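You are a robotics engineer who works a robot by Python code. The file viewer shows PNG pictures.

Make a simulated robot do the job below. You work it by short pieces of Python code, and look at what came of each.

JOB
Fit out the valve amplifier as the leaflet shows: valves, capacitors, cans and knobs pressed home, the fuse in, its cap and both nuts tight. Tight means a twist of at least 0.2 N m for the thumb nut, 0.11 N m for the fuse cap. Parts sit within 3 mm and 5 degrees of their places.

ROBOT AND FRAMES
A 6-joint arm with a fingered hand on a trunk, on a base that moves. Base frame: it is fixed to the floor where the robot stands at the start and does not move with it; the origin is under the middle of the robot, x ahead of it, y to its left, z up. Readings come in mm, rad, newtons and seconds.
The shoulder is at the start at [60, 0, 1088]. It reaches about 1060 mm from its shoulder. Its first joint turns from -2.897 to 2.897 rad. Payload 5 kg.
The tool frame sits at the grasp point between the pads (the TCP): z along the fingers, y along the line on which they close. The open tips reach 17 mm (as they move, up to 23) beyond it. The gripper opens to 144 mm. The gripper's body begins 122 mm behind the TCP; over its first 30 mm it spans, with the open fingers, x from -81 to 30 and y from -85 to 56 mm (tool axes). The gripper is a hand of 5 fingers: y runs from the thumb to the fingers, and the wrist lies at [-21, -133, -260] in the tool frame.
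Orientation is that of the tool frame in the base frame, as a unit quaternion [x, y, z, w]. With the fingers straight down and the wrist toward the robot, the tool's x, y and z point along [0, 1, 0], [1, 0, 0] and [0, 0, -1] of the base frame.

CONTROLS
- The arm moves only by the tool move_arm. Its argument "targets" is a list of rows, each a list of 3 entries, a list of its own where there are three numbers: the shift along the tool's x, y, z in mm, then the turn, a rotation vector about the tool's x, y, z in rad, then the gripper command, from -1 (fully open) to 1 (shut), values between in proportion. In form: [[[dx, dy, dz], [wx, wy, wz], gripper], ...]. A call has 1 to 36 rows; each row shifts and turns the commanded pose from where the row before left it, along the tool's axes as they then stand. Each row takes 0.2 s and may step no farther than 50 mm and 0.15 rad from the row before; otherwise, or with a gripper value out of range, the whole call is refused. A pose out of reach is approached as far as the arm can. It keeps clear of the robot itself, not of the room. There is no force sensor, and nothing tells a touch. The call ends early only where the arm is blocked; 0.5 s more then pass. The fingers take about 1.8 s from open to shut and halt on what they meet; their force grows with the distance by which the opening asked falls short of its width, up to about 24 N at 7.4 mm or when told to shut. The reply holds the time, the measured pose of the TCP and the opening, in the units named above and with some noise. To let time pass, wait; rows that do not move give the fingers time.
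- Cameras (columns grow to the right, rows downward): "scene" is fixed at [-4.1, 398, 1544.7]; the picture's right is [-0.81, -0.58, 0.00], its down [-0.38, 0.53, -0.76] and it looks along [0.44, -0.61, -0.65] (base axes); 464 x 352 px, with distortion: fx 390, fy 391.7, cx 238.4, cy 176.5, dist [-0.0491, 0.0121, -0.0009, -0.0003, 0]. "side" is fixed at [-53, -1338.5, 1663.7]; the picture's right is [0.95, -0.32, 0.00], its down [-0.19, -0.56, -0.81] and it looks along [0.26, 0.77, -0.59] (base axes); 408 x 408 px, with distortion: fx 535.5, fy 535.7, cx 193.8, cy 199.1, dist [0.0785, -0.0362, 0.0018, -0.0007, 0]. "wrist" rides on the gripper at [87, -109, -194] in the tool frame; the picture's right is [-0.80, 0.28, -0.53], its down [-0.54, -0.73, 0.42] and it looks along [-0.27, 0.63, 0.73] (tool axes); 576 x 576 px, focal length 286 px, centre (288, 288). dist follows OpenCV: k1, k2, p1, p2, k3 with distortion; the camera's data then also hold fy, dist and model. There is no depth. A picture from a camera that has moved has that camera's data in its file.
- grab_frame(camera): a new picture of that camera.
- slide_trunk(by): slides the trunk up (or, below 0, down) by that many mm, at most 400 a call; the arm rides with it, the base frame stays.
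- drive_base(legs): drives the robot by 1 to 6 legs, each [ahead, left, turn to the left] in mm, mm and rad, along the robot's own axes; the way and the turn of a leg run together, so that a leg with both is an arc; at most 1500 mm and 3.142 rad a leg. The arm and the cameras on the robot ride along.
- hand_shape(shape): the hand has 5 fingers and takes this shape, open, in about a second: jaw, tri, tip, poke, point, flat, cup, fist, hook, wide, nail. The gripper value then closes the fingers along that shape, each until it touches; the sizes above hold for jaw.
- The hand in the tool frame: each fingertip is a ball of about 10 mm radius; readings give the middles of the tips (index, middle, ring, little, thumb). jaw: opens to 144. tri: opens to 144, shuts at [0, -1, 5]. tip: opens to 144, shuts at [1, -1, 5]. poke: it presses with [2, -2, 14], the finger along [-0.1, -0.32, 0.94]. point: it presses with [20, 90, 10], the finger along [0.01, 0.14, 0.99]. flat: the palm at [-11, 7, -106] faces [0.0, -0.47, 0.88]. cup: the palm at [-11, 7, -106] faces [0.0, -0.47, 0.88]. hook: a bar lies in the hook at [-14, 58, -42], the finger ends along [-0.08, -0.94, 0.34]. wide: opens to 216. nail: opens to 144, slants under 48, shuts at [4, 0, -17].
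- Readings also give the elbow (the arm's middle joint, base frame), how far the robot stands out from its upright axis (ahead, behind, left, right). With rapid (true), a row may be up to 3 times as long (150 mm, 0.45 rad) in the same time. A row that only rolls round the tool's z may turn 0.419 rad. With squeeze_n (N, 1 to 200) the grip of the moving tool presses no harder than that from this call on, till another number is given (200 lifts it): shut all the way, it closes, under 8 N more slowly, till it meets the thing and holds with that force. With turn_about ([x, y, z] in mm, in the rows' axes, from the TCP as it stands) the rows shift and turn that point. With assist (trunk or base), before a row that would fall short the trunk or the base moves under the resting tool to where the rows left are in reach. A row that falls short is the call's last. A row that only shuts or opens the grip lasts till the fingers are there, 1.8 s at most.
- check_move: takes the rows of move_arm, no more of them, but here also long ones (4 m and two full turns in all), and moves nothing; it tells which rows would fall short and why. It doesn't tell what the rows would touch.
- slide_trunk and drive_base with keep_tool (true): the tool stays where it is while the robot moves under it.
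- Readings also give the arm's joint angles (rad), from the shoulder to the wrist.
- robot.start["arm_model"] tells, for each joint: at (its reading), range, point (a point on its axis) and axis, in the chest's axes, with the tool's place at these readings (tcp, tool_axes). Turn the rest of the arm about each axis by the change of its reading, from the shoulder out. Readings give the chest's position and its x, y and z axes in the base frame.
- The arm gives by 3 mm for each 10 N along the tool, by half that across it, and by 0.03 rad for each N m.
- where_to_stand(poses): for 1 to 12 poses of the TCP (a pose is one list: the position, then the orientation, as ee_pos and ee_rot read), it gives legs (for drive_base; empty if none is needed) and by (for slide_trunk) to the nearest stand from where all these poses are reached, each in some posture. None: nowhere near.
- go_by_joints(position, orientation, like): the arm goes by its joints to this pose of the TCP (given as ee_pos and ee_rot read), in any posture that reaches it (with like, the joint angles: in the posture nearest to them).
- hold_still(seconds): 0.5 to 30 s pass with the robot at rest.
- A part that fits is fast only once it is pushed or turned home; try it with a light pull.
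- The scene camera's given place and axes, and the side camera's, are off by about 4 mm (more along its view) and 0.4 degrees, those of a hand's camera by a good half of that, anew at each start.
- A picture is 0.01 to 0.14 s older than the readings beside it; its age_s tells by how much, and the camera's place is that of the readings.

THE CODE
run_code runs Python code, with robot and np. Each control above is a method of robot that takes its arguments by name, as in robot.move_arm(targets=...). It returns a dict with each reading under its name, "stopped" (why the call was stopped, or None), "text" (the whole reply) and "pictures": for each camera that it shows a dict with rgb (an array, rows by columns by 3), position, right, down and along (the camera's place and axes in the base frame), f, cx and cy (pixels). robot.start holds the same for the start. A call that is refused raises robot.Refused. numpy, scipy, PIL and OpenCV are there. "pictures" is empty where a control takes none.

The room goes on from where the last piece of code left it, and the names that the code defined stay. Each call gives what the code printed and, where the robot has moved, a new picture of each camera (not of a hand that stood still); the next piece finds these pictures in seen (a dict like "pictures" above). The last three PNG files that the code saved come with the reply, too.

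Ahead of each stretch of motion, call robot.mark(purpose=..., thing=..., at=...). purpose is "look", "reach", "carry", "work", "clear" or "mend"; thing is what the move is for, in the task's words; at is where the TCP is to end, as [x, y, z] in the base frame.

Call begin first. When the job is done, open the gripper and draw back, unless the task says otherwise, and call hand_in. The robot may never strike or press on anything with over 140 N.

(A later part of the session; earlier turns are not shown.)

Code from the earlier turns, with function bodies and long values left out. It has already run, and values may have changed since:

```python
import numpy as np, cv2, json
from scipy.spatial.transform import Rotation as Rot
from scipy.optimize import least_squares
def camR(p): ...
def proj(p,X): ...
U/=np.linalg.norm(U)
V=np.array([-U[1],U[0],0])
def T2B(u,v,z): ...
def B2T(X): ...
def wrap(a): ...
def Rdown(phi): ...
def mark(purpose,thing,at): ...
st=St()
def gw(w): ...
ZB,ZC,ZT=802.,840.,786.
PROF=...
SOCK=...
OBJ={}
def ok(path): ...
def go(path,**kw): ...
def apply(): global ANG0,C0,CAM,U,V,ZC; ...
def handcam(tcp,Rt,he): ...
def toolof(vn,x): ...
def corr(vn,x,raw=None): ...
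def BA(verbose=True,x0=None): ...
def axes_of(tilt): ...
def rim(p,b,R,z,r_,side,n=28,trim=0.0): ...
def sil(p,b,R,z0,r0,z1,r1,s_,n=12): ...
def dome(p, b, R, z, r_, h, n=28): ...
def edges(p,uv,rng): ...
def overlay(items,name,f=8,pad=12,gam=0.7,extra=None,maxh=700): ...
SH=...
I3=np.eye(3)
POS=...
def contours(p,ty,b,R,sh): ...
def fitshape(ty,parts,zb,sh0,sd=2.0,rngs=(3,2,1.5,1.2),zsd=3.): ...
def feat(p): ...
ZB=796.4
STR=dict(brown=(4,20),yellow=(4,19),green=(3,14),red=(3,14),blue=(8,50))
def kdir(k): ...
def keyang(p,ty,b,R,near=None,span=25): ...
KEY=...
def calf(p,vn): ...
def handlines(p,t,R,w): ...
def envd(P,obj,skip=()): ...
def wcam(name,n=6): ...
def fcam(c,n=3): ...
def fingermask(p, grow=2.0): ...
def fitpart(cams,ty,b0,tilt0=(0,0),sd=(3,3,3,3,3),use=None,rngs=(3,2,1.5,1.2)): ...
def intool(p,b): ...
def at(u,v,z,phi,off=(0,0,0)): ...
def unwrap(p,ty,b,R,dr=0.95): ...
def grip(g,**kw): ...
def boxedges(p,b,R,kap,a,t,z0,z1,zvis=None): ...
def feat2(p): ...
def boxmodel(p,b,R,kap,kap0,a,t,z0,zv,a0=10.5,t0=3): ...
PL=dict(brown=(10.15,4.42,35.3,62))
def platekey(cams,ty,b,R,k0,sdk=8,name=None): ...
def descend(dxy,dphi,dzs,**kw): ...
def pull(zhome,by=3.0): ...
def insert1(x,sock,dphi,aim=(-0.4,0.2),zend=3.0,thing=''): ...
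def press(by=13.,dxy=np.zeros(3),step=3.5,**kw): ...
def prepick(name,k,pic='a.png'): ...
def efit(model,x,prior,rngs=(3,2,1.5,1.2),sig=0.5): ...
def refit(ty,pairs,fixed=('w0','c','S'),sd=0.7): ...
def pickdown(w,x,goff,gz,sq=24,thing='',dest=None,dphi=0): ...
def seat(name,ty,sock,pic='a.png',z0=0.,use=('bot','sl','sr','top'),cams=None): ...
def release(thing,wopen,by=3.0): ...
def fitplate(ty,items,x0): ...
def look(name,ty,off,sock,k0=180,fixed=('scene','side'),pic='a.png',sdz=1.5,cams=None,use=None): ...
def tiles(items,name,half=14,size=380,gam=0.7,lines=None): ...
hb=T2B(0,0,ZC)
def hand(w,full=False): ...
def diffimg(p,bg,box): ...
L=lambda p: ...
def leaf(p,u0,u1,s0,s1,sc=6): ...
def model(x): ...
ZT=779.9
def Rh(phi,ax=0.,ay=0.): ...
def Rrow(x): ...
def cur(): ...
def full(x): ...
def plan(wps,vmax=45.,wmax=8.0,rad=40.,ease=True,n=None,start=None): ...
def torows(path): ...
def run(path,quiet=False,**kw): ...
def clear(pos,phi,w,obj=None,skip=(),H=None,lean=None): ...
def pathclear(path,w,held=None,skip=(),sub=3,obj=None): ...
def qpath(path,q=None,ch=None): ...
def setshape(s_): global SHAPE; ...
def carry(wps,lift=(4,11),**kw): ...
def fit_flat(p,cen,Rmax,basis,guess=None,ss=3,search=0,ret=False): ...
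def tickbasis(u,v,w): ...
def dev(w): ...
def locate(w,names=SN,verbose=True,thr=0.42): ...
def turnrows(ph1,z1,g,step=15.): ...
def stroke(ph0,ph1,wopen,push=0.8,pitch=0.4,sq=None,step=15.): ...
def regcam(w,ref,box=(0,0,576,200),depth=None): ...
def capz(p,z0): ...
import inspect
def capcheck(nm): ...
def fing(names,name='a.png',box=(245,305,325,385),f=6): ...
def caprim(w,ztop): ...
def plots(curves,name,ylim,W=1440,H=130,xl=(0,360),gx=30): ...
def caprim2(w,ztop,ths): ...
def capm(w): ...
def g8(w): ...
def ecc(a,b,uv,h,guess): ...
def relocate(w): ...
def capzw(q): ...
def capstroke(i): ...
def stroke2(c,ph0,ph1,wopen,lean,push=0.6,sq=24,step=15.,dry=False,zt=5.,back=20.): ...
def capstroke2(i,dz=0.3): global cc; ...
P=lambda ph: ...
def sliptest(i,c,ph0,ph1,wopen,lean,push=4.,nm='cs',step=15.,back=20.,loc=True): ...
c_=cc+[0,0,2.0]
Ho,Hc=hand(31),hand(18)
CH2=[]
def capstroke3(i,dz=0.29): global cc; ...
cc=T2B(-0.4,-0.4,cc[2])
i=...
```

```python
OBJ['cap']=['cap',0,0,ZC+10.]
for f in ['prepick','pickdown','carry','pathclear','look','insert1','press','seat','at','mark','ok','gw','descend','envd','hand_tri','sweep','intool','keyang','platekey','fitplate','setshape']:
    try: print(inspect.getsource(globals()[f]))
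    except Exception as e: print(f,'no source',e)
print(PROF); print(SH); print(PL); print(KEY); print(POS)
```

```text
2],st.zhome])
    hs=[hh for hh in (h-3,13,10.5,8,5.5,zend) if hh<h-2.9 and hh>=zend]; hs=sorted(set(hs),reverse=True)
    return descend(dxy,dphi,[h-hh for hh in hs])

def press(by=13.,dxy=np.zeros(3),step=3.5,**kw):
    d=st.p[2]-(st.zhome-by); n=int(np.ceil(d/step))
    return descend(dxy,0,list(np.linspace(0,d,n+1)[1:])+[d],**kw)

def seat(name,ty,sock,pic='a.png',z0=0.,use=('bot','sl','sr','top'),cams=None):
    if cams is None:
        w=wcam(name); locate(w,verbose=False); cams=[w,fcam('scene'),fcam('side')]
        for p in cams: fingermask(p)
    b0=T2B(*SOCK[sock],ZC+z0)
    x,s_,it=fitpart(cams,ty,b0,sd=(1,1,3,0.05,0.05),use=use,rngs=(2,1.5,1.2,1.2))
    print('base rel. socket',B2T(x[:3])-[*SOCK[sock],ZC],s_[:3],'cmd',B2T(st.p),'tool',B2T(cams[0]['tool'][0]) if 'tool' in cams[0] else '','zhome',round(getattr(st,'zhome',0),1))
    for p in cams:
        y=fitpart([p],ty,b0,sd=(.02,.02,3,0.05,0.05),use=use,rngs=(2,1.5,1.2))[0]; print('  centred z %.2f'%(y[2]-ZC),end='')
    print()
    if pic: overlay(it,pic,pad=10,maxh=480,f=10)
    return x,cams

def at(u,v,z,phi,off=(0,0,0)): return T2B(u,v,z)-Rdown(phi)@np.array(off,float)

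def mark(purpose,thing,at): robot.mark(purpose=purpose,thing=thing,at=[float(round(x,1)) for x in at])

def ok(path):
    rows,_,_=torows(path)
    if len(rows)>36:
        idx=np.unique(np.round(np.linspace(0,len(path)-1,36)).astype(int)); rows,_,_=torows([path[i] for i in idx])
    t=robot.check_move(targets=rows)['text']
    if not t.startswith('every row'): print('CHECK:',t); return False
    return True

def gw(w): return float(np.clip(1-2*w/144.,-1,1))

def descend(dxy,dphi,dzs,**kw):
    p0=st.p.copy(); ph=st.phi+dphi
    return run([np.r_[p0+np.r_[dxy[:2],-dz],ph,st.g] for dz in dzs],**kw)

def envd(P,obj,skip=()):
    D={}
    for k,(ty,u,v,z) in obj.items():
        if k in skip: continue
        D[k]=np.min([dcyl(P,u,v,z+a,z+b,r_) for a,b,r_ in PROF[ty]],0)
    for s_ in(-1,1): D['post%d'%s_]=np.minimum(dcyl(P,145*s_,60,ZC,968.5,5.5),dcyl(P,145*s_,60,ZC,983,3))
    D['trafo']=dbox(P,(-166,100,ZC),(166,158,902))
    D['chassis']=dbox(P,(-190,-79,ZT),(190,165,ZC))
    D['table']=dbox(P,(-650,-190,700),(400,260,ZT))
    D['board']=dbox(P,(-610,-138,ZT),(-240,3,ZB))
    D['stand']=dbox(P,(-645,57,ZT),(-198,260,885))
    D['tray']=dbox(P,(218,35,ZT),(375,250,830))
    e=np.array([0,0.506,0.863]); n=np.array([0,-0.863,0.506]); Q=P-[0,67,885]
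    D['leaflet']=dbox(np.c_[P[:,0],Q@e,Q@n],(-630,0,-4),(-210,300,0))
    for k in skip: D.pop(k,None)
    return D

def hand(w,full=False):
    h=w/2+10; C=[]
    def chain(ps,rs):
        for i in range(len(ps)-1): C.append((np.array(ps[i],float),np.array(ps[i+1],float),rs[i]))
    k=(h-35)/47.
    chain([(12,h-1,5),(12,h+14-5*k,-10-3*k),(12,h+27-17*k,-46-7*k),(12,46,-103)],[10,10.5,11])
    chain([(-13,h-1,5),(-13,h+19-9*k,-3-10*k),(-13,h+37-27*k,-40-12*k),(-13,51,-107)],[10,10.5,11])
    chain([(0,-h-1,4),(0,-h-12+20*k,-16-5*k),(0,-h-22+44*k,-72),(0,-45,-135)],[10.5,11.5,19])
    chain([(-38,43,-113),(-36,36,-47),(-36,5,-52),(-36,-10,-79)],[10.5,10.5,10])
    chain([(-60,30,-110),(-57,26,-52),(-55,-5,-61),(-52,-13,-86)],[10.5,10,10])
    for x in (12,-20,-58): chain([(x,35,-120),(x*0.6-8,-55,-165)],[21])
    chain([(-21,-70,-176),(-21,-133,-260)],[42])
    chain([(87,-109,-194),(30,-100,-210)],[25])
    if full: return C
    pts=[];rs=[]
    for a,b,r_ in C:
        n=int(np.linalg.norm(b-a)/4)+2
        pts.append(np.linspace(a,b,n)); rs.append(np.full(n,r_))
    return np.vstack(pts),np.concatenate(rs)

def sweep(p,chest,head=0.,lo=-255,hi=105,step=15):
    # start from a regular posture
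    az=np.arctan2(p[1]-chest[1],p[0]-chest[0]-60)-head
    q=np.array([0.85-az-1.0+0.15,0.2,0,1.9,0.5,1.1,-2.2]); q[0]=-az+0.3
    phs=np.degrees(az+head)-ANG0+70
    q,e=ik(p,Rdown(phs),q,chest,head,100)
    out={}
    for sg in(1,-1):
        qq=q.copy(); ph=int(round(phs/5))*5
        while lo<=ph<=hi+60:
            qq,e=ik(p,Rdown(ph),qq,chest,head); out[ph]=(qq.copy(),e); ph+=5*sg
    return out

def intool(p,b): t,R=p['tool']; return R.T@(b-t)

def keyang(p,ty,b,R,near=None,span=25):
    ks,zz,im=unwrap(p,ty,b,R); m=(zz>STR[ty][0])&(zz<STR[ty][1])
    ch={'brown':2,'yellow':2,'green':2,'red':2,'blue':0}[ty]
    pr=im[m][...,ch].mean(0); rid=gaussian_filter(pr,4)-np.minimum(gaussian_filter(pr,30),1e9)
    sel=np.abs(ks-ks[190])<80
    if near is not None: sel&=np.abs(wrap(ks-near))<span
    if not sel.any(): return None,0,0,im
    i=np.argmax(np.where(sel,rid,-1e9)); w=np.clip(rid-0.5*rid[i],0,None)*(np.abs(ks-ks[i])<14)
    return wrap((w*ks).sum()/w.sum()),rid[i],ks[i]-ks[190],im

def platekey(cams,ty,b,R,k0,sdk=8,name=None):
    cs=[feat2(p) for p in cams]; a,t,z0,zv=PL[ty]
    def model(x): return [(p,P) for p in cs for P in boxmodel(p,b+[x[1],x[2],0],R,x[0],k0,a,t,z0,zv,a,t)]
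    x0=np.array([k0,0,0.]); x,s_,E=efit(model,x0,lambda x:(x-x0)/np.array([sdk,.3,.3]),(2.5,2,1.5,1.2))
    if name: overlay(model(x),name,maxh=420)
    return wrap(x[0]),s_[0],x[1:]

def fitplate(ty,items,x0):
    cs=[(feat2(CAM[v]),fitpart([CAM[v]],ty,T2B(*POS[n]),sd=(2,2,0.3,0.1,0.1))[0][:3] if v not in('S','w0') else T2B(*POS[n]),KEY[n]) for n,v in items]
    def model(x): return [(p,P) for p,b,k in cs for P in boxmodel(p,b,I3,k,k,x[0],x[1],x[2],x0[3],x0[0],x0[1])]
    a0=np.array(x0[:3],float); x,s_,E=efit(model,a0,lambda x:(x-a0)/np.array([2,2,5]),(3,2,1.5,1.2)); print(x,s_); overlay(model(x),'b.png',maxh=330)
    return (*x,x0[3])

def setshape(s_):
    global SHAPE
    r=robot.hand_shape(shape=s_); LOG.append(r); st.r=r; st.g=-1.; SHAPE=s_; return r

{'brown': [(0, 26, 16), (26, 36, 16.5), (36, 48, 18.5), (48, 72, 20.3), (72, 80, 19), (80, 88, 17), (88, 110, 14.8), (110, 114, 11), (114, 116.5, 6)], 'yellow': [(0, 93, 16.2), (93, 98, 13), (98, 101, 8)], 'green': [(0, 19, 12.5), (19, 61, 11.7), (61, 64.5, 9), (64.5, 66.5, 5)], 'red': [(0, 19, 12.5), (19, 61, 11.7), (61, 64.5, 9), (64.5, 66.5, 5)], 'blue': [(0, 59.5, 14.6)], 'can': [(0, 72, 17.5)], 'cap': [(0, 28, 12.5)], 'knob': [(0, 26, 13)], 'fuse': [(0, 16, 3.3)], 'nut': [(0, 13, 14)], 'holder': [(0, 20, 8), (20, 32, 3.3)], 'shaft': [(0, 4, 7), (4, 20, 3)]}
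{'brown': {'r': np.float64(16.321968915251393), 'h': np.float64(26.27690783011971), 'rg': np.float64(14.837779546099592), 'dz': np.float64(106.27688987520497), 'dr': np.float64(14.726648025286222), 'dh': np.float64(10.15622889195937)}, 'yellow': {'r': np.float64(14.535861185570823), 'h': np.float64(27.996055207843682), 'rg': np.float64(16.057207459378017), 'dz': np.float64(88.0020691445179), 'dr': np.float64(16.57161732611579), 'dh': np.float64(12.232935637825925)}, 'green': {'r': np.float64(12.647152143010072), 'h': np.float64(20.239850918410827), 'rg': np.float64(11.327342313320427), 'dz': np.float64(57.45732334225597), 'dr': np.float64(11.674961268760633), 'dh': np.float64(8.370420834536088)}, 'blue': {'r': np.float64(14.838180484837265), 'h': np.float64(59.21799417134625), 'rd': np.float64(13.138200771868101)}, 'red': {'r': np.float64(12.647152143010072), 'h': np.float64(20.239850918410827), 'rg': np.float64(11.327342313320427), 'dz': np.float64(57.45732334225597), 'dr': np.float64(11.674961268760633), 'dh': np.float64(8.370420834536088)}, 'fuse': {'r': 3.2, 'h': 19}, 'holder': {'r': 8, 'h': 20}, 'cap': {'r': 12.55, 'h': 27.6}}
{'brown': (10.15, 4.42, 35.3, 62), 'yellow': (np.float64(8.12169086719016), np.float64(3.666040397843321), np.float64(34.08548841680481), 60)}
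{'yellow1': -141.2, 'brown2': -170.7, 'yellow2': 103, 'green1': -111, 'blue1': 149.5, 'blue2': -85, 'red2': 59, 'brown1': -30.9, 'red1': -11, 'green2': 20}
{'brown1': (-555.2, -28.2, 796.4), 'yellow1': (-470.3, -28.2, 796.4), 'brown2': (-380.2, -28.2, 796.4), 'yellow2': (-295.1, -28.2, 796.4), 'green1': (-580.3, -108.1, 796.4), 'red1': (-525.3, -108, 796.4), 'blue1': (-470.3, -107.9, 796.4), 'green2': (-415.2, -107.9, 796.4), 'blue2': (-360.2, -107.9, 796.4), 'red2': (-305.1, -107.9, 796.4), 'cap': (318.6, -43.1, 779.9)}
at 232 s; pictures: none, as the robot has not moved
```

```python
import time
PH=np.arange(-180,180,5)
def ctab(u,v,zb,gz,w,obj,skip,ay,ax=0,goff=(0.3,-0.7,5.)):
    H=hand(w); c=T2B(u,v,zb+gz-5)
    return np.array([clear(c-Rh(ph,ax,ay)@np.array(goff),ph,w,obj,skip,H,(ax,ay))[0] for ph in PH])
def show(lab,t): print('%-14s'%lab,' '.join('%3d'%max(-9,min(30,x)) for x in t[::2]))
def stage(*names):
    o=dict(OBJ)
    for n in names: o[n]=[n[:-1],*(SOCK[n] if n[:3]!='can' else SOCK['red'+n[-1]]),ZC]
    return o
t0=time.time(); print(' '*14,' '.join('%3d'%(p//10) for p in PH[::2]))
TAB={}
for ay in (0,10,20):
    for s,o in [('greenL',stage('greenR')),('greenR',stage('greenL')),('redL',stage('greenL','greenR')),('redR',stage('greenL','greenR'))]:
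        TAB[s,ay]=ctab(*SOCK[s],ZC,56,33,o,(),ay); show('%s %d'%(s,ay),TAB[s,ay])
    for k in ['green1','green2','red1','red2']:
        TAB[k,ay]=ctab(*POS[k][:2],ZB,56,35,OBJ,(k,)+(('green1','green2') if k[0]=='r' else ()),ay); show('%s %d'%(k,ay),TAB[k,ay])
    print()
print(time.time()-t0)
```

```text
-18 -17 -16 -15 -14 -13 -12 -11 -10  -9  -8  -7  -6  -5  -4  -3  -2  -1   0   1   2   3   4   5   6   7   8   9  10  11  12  13  14  15  16  17
greenL 0        -5   0   3   0   0   3   7   7   8   7   6   5   0  -7  -9  -9  -9  -9  -9  -9  -9  -9  -9  -9  -9  -9  -8  -4  -3   0   4   3  -2  -9  -9  -9
greenR 0        -5  -9  -9  -8  -2   4  11  10   8   8   9   4  -3  -8  -7  -9  -9  -9  -9  -9  -9  -9  -9  -9  -9  -9  -9  -9  -9  -9  -7  -1   0   0   3   0
redL 0          -9  -5  -1  -7  -6   0  -5  -9  -9  -8  -9  -9  -9  -1  -6  -9  -9  -9  -9  -9  -9  -6  -9  -9  -3  -1  -3  -5  -7  -1   1   1   4  -3  -9  -9
redR 0          -9  -9  -9  -3   4   9   5   0  -3  -5  -3   0   4  -1   0  -8  -9  -9  -9  -9  -9  -9  -8  -7  -6  -9  -9  -8  -9  -9  -9  -1  -6  -6  -1  -6
green1 0        29  24  19  14   8   2  -3  -8  -8  -8  -9  -9  -8   0   7  12  17  22  28  30  30  25  19  13   7   1  -2  -3  -2   2   7  14  20  25  30  30
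green2 0        25  21  16  11   5   0  -5  -8  -7  -9  -9  -9  -9  -2   4   9  14  19  25  21  16  11   5   0  -5  -8  -7  -9  -9  -9  -9  -2   4   9  14  20
red1 0          26  21  16  11   5   0  -5  -8  -7  -9  -9  -9  -9  -2   4   9  14  19  25  30  27  22  16  10   5   0  -3  -4  -3   0   5  11  17  22  27  30
red2 0          25  30  27  22  16  10   5   0  -3  -4  -3   0   5  11  17  22  27  30  26  21  16  11   5   0  -5  -8  -7  -9  -9  -9  -9  -2   4   9  14  20

greenL 10       -2   2  -1  -1   2   8   8   8   9   5   4   3   3  -3  -9  -9  -9  -9  -9  -9  -9  -9  -9  -9  -9  -9  -9  -9  -9  -9  -8  -5  -9  -9  -9  -7
greenR 10       -9  -9  -9  -5   0   7  13  10   8   8   9  10   2  -3  -6  -9  -9  -9  -9  -9  -9  -9  -9  -9  -9  -9  -9  -9  -9  -9  -9  -4  -1   2   0  -7
redL 10         -6  -5  -9  -5   2   2  -3  -7  -7  -7  -9  -9  -9  -2  -4  -9  -9  -9  -9  -9  -9  -9  -9  -9  -9  -9  -8  -8  -9  -9  -9  -9  -7  -9  -9  -9
redR 10         -9  -9  -4   2   8   8   3  -2  -5  -5  -2   2   7   4   0  -1  -9  -9  -9  -9  -9  -9  -9  -9  -9  -9  -9  -9  -9  -9  -9  -9  -6   0  -5  -9
green1 10       29  24  19  14   9   4  -1  -5  -6  -6  -9  -9  -9   0   6  12  17  22  24  26  29  24  17  10   4   0  -3  -3   0   4  10  15  21  25  30  30
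green2 10       25  21  16  11   6   1  -3  -6  -6  -9  -9  -9  -9  -3   4   9  14  20  25  21  16  11   7   1  -3  -6  -6  -9  -9  -9  -9  -3   4  10  15  20
red1 10         26  21  16  11   7   1  -3  -6  -6  -9  -9  -9  -9  -3   3   9  14  20  25  30  26  21  15   8   2  -1  -4  -4  -2   1   7  13  18  23  27  30
red2 10         25  30  26  21  15   8   2  -1  -4  -4  -2   1   7  13  18  23  27  30  26  21  16  11   7   1  -3  -6  -6  -9  -9  -9  -9  -3   4  10  15  20

greenL 20        0  -3  -4   0   5  11  10  10   7   3   1   1   1   0  -6  -9  -9  -9  -9  -9  -9  -9  -9  -9  -9  -9  -9  -9  -9  -9  -9  -9  -9  -9  -9  -5
greenR 20       -9  -9  -8  -2   3  10  12  10   8   8   9  10   8   1  -4  -7  -9  -9  -9  -9  -9  -9  -9  -9  -9  -9  -9  -9  -9  -9  -9  -8   0  -3  -9  -9
redL 20         -9  -9  -7   2   8   3  -1  -5  -6  -7  -9  -9  -9  -2  -2  -9  -9  -9  -9  -9  -9  -9  -9  -9  -9  -9  -9  -9  -8  -9  -9  -9  -9  -9  -9  -8
redR 20         -9  -7  -1   2   7   5   0  -4  -6  -5  -1   3   9  12   3  -1  -7  -9  -9  -9  -9  -9  -9  -9  -9  -9  -9  -9  -9  -9  -9  -9  -7  -9  -9  -9
green1 20       30  25  19  15  10   6   1  -3  -5  -6  -9  -9  -9  -1   6  11  12  13  15  17  21  21  14   7   1  -3  -5  -3   0   5  11  16  21  26  30  30
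green2 20       20  21  16  12   7   3  -1  -4  -5  -9  -9  -9  -9  -4   4  10  15  17  20  21  17  12   7   3  -1  -4  -5  -9  -9  -9  -9  -4   4  10  15  17
red1 20         27  22  17  12   7   3  -1  -4  -5  -9  -9  -9  -9  -4   4  10  15  17  20  21  23  18  12   5   0  -3  -5  -4  -1   3   8  13  18  23  27  30
red2 20         20  21  23  18  12   5   0  -3  -5  -4  -1   3   8  13  18  23  28  30  27  22  17  12   7   3  -1  -4  -5  -9  -9  -9  -9  -4   4  10  15  17

6.031200170516968
at 232 s; pictures: none, as the robot has not moved
```

```python
G3=np.array([0.3,-0.7,5.])
def gpose(u,v,zb,gz,ph,lean): return T2B(u,v,zb+gz-5)-Rh(ph,*lean)@G3
g=gw(31); p=st.p.copy()
hov=gpose(*POS['green1'],57+35,-24,(0,0))
first=[np.r_[p,st.phi,g,st.lean]]*2
wps=[(p+[0,0,75]-8*V,st.phi+8,g,25,(0,20)),(T2B(-90,-70,985),-100,g,60,(0,12)),(T2B(-470,-108,950),-40,g,80,(0,0)),(hov,-24,g,None,(0,0))]
path=first+plan(wps,start=first[-1])
print(len(path),pathclear(path[2:],31,skip=('cap','holder')),pathclear(path[4:],31),ok(path))
q=qpath(path); print(q.min(0),q.max(0))
```

```text
20 ((7.3, 'brownL', 0), (1000000000.0,)) ((13.0, 'cap', 0), (1000000000.0,)) True
[-0.75 -0.08  0.    1.44 -1.22  1.51  1.33] [ 0.17  0.49  0.    1.96 -1.12  1.83  2.3 ]
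at 232 s; pictures: scene, wrist, side
```

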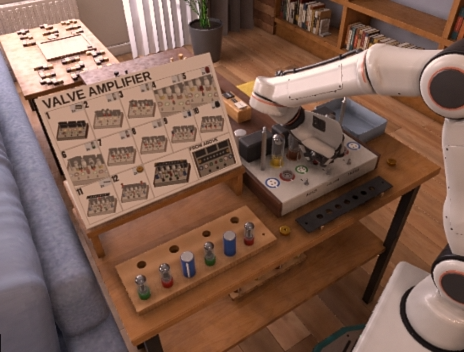

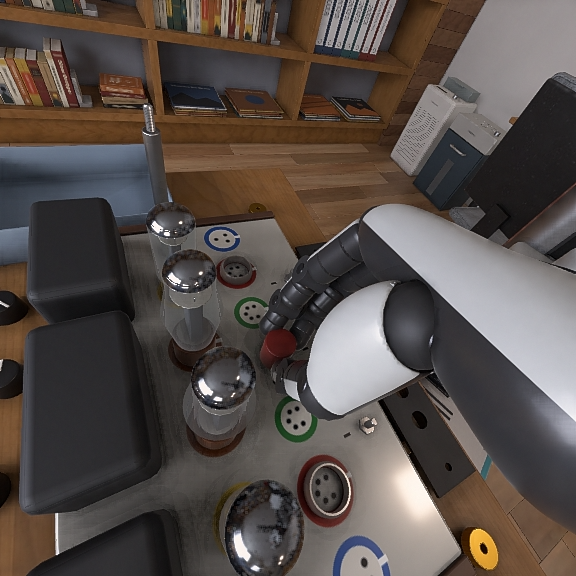

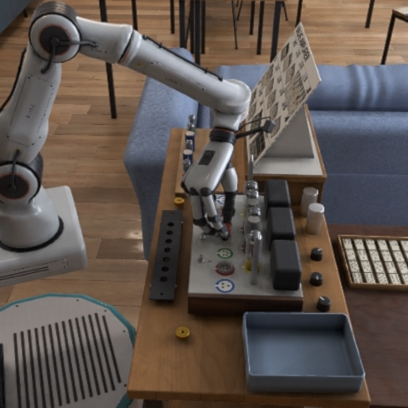

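```python
mark('clear','fuse cap',p); r=go(first)
mark('reach','green valve',hov); r=go(plan(wps))
w,x=prepick('g1','green1')
S_=fcam('scene',6); print('cap bottom',fitpart([S_],'cap',hb+[0,0,10],sd=(.02,.02,3,.02,.02),rngs=(1.5,1.2,1.2))[0][2]-ZC)
```

```text
t 234.1 stopped None T [ -1.88  -4.87 868.9 ] phi -132.0 err [-2.86  1.47  0.08] [ 0.02 -0.07 -0.36] w 31.9 
  tips [[12.9, 25.7, 6.8], [-13.3, 26.4, 5.5], [0.9, -27.2, 4.0]] q [0.169, 0.304, 0.0, 1.82, -1.155, 1.742, 2.304]
t 238.8 stopped None T [-579.11 -107.45  890.8 ] phi -24.0 err [-0.11 -0.64  2.4 ] [ 0.15 -0.06 -0.21] w 31.9 
  tips [[12.9, 25.7, 6.8], [-13.3, 26.4, 5.5], [0.9, -27.2, 4.0]] q [-0.752, 0.489, 0.0, 1.436, -1.119, 1.51, 1.328]
[-579.46 -107.47  796.29] [0.1  0.17] in tool [-0.24 -1.05 94.22]
stripe (None, 0, 0) plate 
cap bottom 13.731768299255805
at 239 s; pictures: scene, wrist, side, a.png
```

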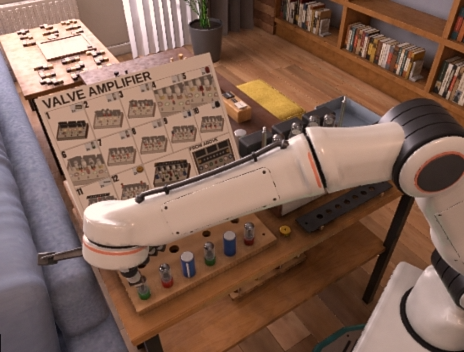

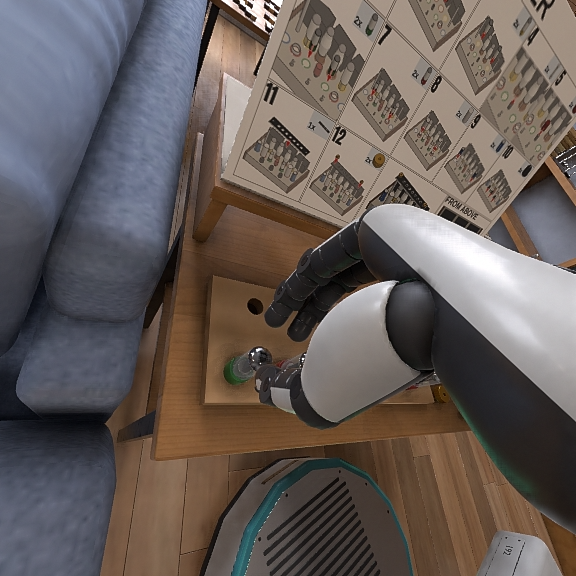

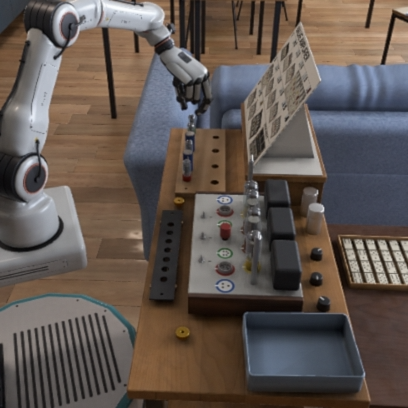

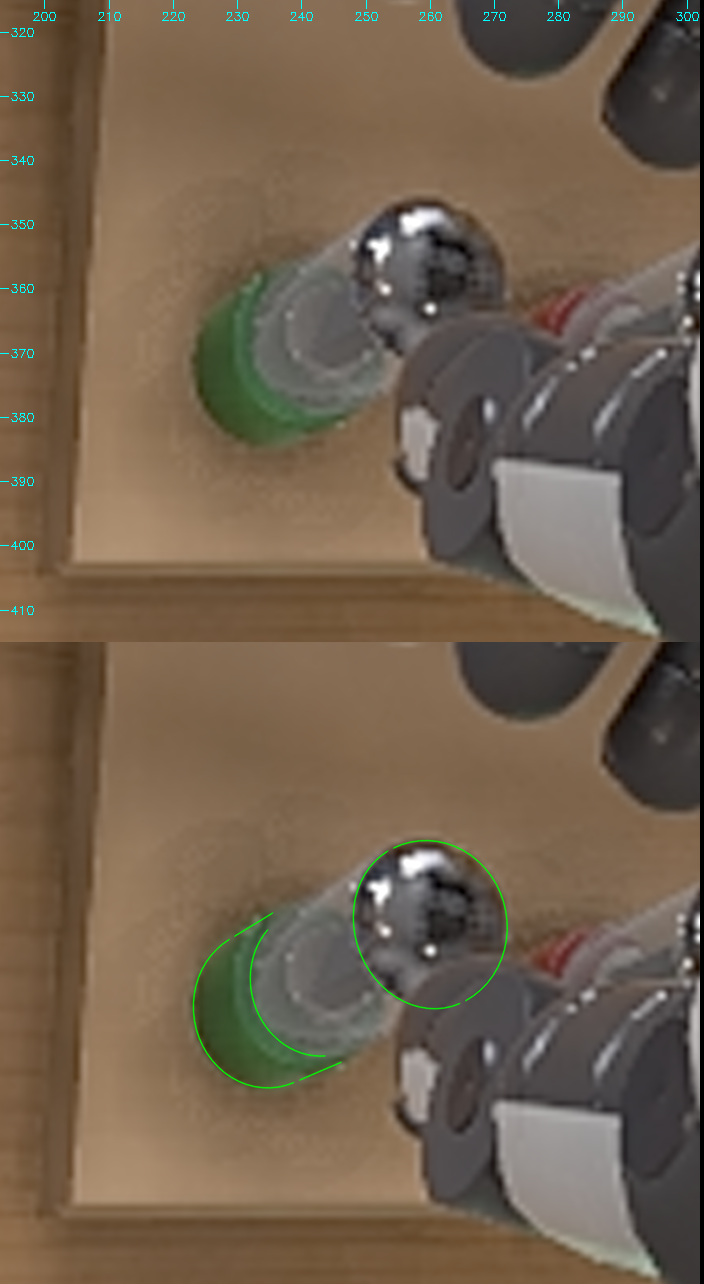

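```python
print(STR)
KV={}
for k in ['green1','green2','red1','red2','blue1','blue2']:
    ty=k[:-1]; b=T2B(*POS[k]); out=[]
    for n,p in CAM.items():
        if n.startswith('cs') or n in('S','D'): continue
        d=p['position']-b; az=np.degrees(np.arctan2(-(d@U),d@V)); uv=proj(p,b+[0,0,10])[0]; dep=-d@camR(p)[2]
        if dep<50 or not(15<uv[0]<560 and 15<uv[1]<560) or abs(wrap(az-KEY[k]))>72: continue
        try:
            x=fitpart([p],ty,b,sd=(3,3,0.3,0.1,0.1))[0]; ka=keyang(p,ty,x[:3],I3,KEY[k])
        except Exception as e: continue
        if ka[0] is not None and ka[1]>6: out.append((n,round(ka[0],1),round(ka[1]),round(ka[2]),round(285/dep,2),round(np.degrees(np.arctan2(d[2],np.hypot(*d[:2]))))))
    KV[k]=out; print(k,KEY[k],[tuple(float(v) if not isinstance(v,str) else v for v in o) for o in out])
```

```text
{'brown': (4, 20), 'yellow': (4, 19), 'green': (3, 14), 'red': (3, 14), 'blue': (8, 50)}
green1 -111 [('w0', -110.6, 40.0, 8.0, 0.5, 32.0), ('n', -107.5, 61.0, -48.0, 0.77, 61.0), ('v', -110.8, 33.0, 8.0, 1.0, 69.0)]
green2 20 [('n', 20.9, 43.0, 20.0, 1.08, 74.0), ('r', 19.4, 47.0, 5.0, 1.26, 76.0)]
red1 -11 [('n', -10.9, 59.0, 38.0, 0.85, 67.0)]
red2 59 [('c', 61.2, 38.0, -38.0, 0.83, 65.0), ('d', 61.2, 25.0, -36.0, 1.03, 62.0), ('e', 62.5, 29.0, -34.0, 1.02, 62.0), ('f', 60.5, 30.0, -38.0, 0.95, 64.0), ('r', 59.2, 41.0, -2.0, 0.95, 65.0)]
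blue1 149.5 [('c', 154.6, 42.0, -18.0, 0.99, 86.0), ('d', 155.8, 34.0, -37.0, 1.22, 84.0), ('e', 157.0, 34.0, -36.0, 1.21, 84.0), ('f', 155.2, 24.0, -38.0, 1.11, 84.0), ('v', 152.2, 50.0, -22.0, 1.06, 80.0)]
blue2 -85 [('w0', -87.5, 35.0, 40.0, 0.5, 39.0)]
at 239 s; pictures: none, as the robot has not moved
```

```python
KEY.update(green1=-110,red2=60)
def pick2(w,x,gz,thing,dest,sq=24,dphi=0.):
    t,R=w['tool']; ph=st.phi+dphi; tgt=x[:3]+[0,0,gz-5]-Rh(ph,*st.lean)@G3
    d=tgt-t; d[2]=tgt[2]-st.p[2]-0.5*(t[2]-st.p[2])
    go(plan([(st.p+d*[1,1,0.3],ph,st.g,8),(st.p+d,ph,st.g)],vmax=18),quiet=True)
    r=grip(1.0,squeeze_n=sq); mark('carry',thing,dest)
    b=x[:3]-(st.p+(t-st.p0_)*[1,1,0.5]); return st.R.T@b,Rdown(st.phi).T@b
def hoverpose(sock,h,ph,offup): return at(*SOCK[sock],ZC+h,ph,offup)
st.p0_=st.p.copy(); phP=st.phi-70-1.5
off,offup=pick2(w,x,56,'green valve',T2B(*SOCK['greenL'],ZC+56)); print(off,offup)
OBJ.pop('green1'); hp=hoverpose('greenL',17,phP,offup)
wps=[(st.p+[0,0,75]+10*U,st.phi-3,1,30),(T2B(-300,-85,ZC+56+85),-60,1,70),(hp+[0,0,55]-12*V,phP,1,25),(hp,phP,1)]
path=carry(wps); print(len(path),pathclear(path,18,('green',offup)),ok(path))
```

```text
t 243.0 stopped None T [-359.99 -110.08  854.3 ] phi -24.0 err [-1.9   0.13  3.  ] [ 0.15 -0.06 -0.21] w 21.7 
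  tips [[12.2, 20.0, 5.9], [-12.8, 18.8, 6.5], [-0.5, -24.7, 4.0]] q [-0.525, 0.038, 0.0, 2.135, -1.096, 1.115, 1.484]
[ 0.3 -0.7 56. ] [ 0.3 -0.7 56. ]
16 ((-4.6, 'blue2', 0), (-13.4, 'blue2', 3)) True
at 243 s; pictures: scene, wrist, side
```

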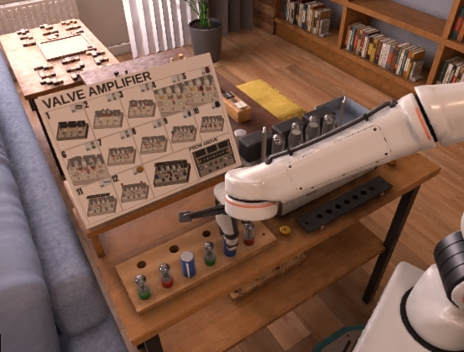

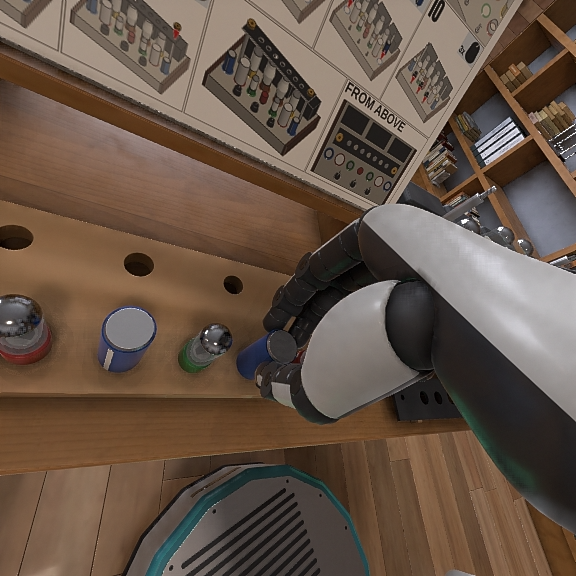

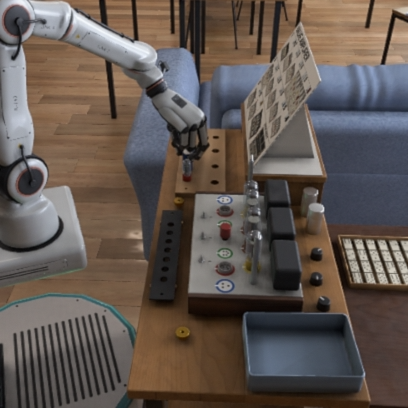

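```python
OBJ['green1']=['green',*POS['green1']]
w=wcam('b0'); fingermask(w); S_=fcam('scene',4); fingermask(S_); its=[]
for k in ['red1','blue1','green2','blue2']:
    y,s_,it=fitpart([w],k[:-1],T2B(*POS[k]),sd=(3,3,0.3,1.5,1.5)); its+=it
    ka=keyang(w,k[:-1],y[:3],I3,KEY[k]); print(k,B2T(y[:3])-POS[k],'tilt',y[3:],'key',ka[:3],KEY[k])
for k in ['green1','red1','blue1','green2','red2']:
    y,s_,it=fitpart([S_],k[:-1],T2B(*POS[k]),sd=(2,2,0.1,.5,.5)); print('scene',k,B2T(y[:3])-POS[k])
overlay(its,'a.png',pad=10,maxh=1200,f=4)
for c in ['can1','can2']:
    b=T2B(*OBJ[c][1:])+[0,0,50]; out=[]
    for n,p in CAM.items():
        if n.startswith('cs'): continue
        uv=proj(p,b)[0]; dep=(b-p['position'])@camR(p)[2]
        if dep>50 and 20<uv[0]<556 and 20<uv[1]<556: out.append((n,int(dep),int(uv[0]),int(uv[1])))
    print(c,out)
```

```text
red1 [ 0.03 -0.49  0.02] tilt [0.18 0.22] key (None, 0, 0) -11
blue1 [ 0.15 -0.67  0.  ] tilt [0.28 0.29] key (np.float64(151.3085861389178), np.float32(54.003403), np.float64(-17.5)) 149.5
green2 [ 0.33 -0.46 -0.18] tilt [ 0.17 -0.09] key (None, 0, 0) 20
blue2 [ 0.02 -1.55  0.09] tilt [-1.22  0.1 ] key (None, 0, 0) -85
scene green1 [-0.18  0.36 -0.  ]
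scene red1 [ 0.32  0.58 -0.  ]
scene blue1 [-0.2   0.18 -0.  ]
scene green2 [ 0.2  -0.04 -0.  ]
scene red2 [0.26 0.28 0.  ]
can1 [('S', 1203, 222, 146), ('D', 1411, 309, 199), ('w0', 779, 271, 155), ('w2', 704, 245, 44), ('a', 482, 153, 147), ('b', 496, 190, 182), ('c', 557, 357, 292), ('d', 493, 396, 290), ('e', 494, 396, 290), ('f', 517, 383, 297), ('g', 369, 154, 220), ('h', 348, 144, 213), ('i', 347, 145, 213), ('j', 347, 145, 213), ('k', 347, 145, 211), ('l', 344, 144, 212), ('m', 343, 145, 211), ('o', 322, 72, 195), ('p', 309, 66, 190), ('q', 304, 66, 186), ('r', 421, 237, 178), ('s', 454, 225, 170), ('t', 437, 221, 161), ('u', 432, 221, 157), ('v', 418, 465, 473), ('x', 383, 212, 236), ('y', 374, 217, 230), ('z', 370, 218, 228), ('f1', 471, 376, 202), ('f2', 449, 391, 190), ('f3', 449, 391, 189), ('f4', 475, 372, 205), ('g1', 627, 414, 224), ('b0', 493, 353, 171)]
can2 [('S', 1236, 240, 138), ('D', 1353, 315, 215), ('w0', 784, 289, 175), ('w2', 710, 265, 67), ('a', 501, 190, 175), ('b', 515, 225, 207), ('c', 583, 383, 306), ('d', 516, 424, 309), ('e', 517, 424, 309), ('f', 540, 410, 314), ('g', 399, 206, 243), ('h', 379, 201, 235), ('i', 379, 202, 235), ('j', 378, 202, 235), ('k', 379, 202, 234), ('l', 376, 202, 234), ('m', 375, 202, 234), ('o', 355, 141, 219), ('p', 343, 138, 213), ('q', 338, 139, 210), ('r', 468, 272, 177), ('s', 449, 250, 206), ('t', 435, 248, 198), ('u', 430, 249, 194), ('v', 411, 494, 518), ('x', 410, 258, 260), ('y', 401, 264, 255), ('z', 397, 266, 253), ('f1', 494, 406, 226), ('f2', 472, 421, 215), ('f3', 471, 421, 215), ('f4', 498, 402, 228), ('g1', 665, 432, 231), ('b0', 531, 381, 184)]
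at 243 s; pictures: a.png
```

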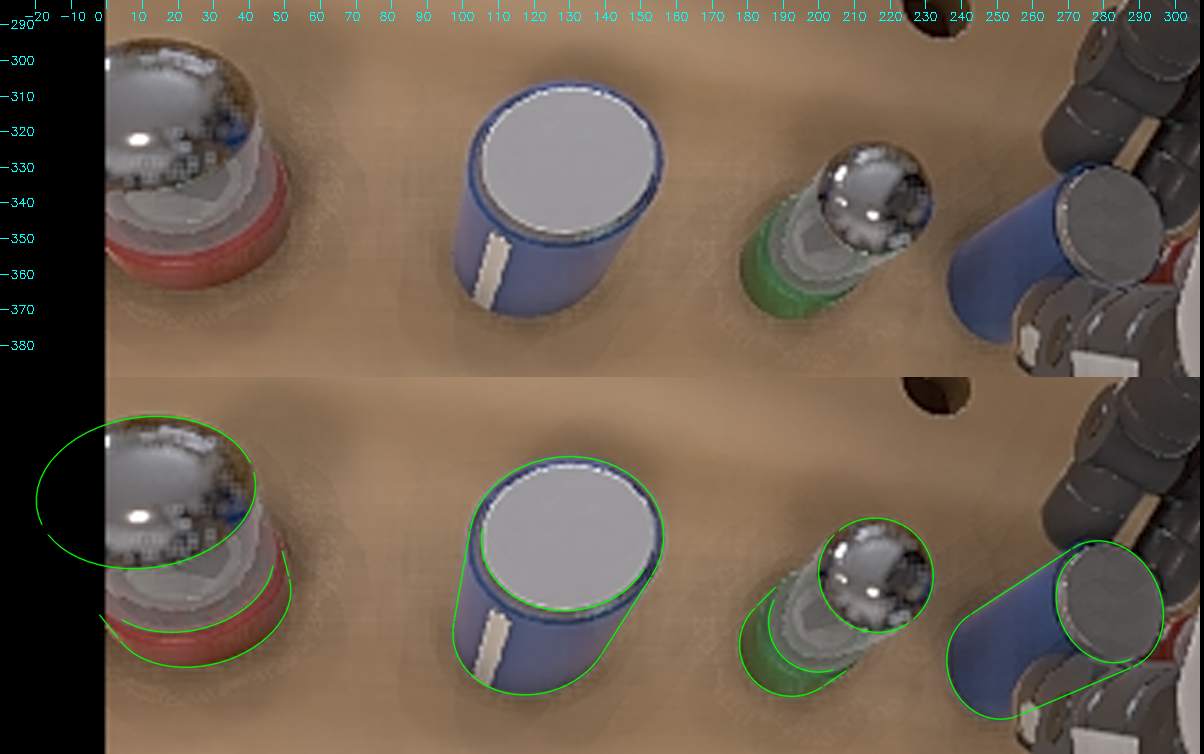

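```python
KEY['blue1']=151.3
D_=fcam('side',8); CAM['D2']=D_
c=T2B(-142,226,820)
tiles([(CAM[n],c) for n in ['D2','g','q']],'a.png',half=65,size=520)
tiles([(CAM[n],c) for n in ['x','s','f2']],'b.png',half=65,size=520)
```

```text
at 243 s; pictures: a.png, b.png
```

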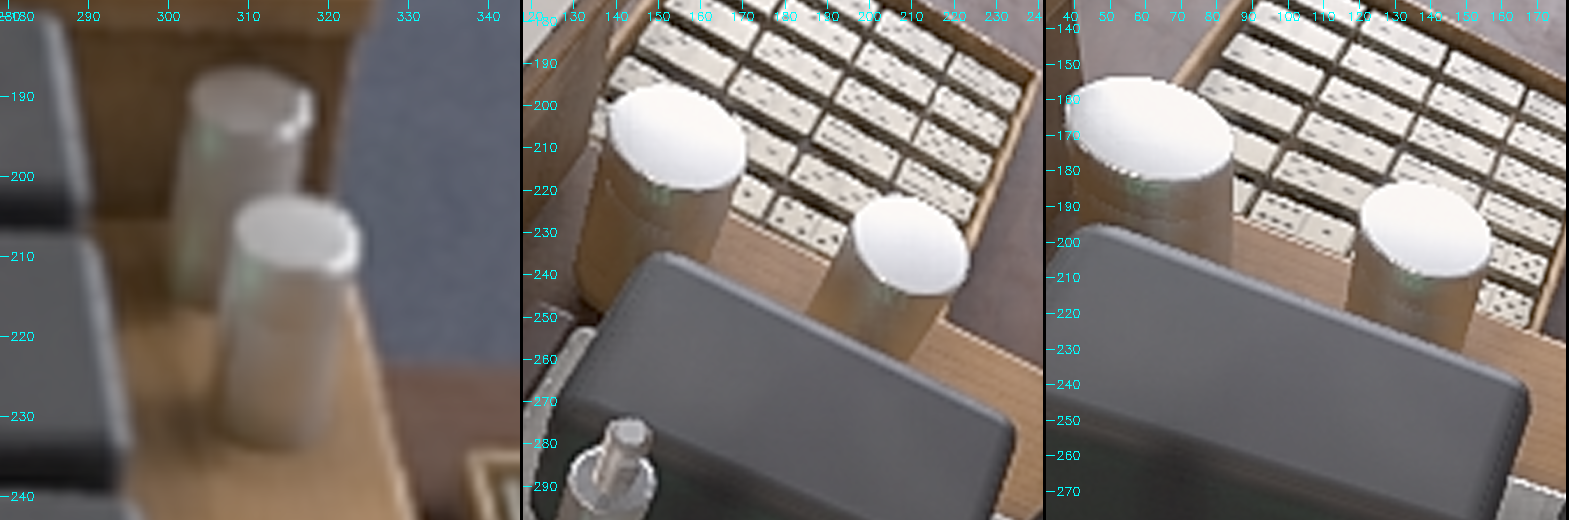

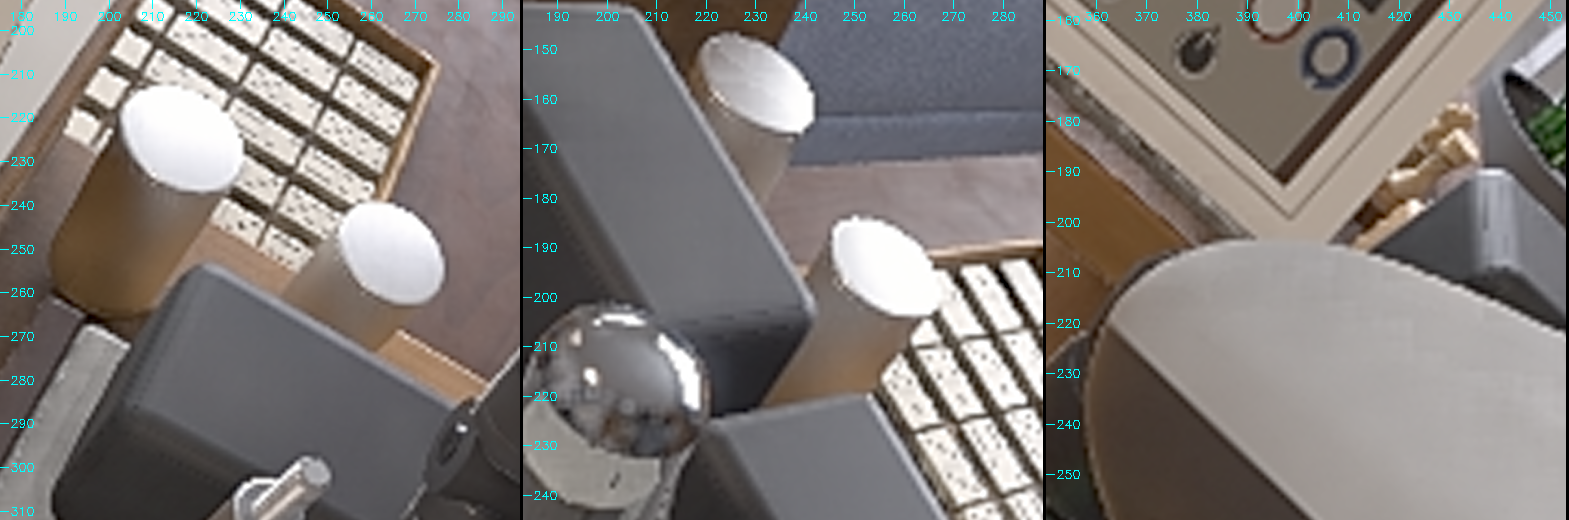

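```python
obs1={'D2':(310.3,190.6),'g':(154.5,207.5),'q':(61.5,168),'x':(216.5,225),'s':(230,157)}
obs2={'D2':(316,207),'g':(210,233),'q':(138.5,196.5),'x':(264.5,251),'s':(256.5,194)}
def tri_(ob,x0):
    o=least_squares(lambda X:np.concatenate([proj(CAM[n],X)[0]-uv for n,uv in ob.items()]),x0); return o.x,o.fun
t1,f1=tri_(obs1,T2B(-178,223,855)); t2,f2=tri_(obs2,T2B(-107,229,855)); print(B2T(t1),f1,B2T(t2),f2)
def circ(c,r,n=48): th=np.linspace(0,2*np.pi,n); return c+r*np.c_[np.cos(th),np.sin(th),0*th]
def model(y): return [(CAM[n],circ(np.r_[y[2*i:2*i+2],y[4]],y[5])) for n in obs1 for i in(0,1)]
y0=np.r_[t1[:2],t2[:2],(t1[2]+t2[2])/2,18]; y,s_,E=efit(model,y0,lambda y:(y-y0)/3)
print(B2T(np.r_[y[:2],y[4]]),B2T(np.r_[y[2:4],y[4]]),y[4]-ZT,y[5],s_); overlay(model(y),'a.png',maxh=330)
```

```text
[-181.89  222.46  853.79] [-0.11  0.28  0.08 -0.06 -0.09  0.31  0.01 -0.19  0.22 -0.25] [-110.96  227.32  854.41] [-0.1   0.13 -0.34 -0.14  0.64 -0.07 -0.04 -0.18 -0.53 -0.12]
[-181.47  222.49  854.54] [-110.91  227.75  854.54] 74.6434683641794 18.643848118714253 [0.18 0.08 0.17 0.1  0.17 0.05]
at 243 s; pictures: a.png
```

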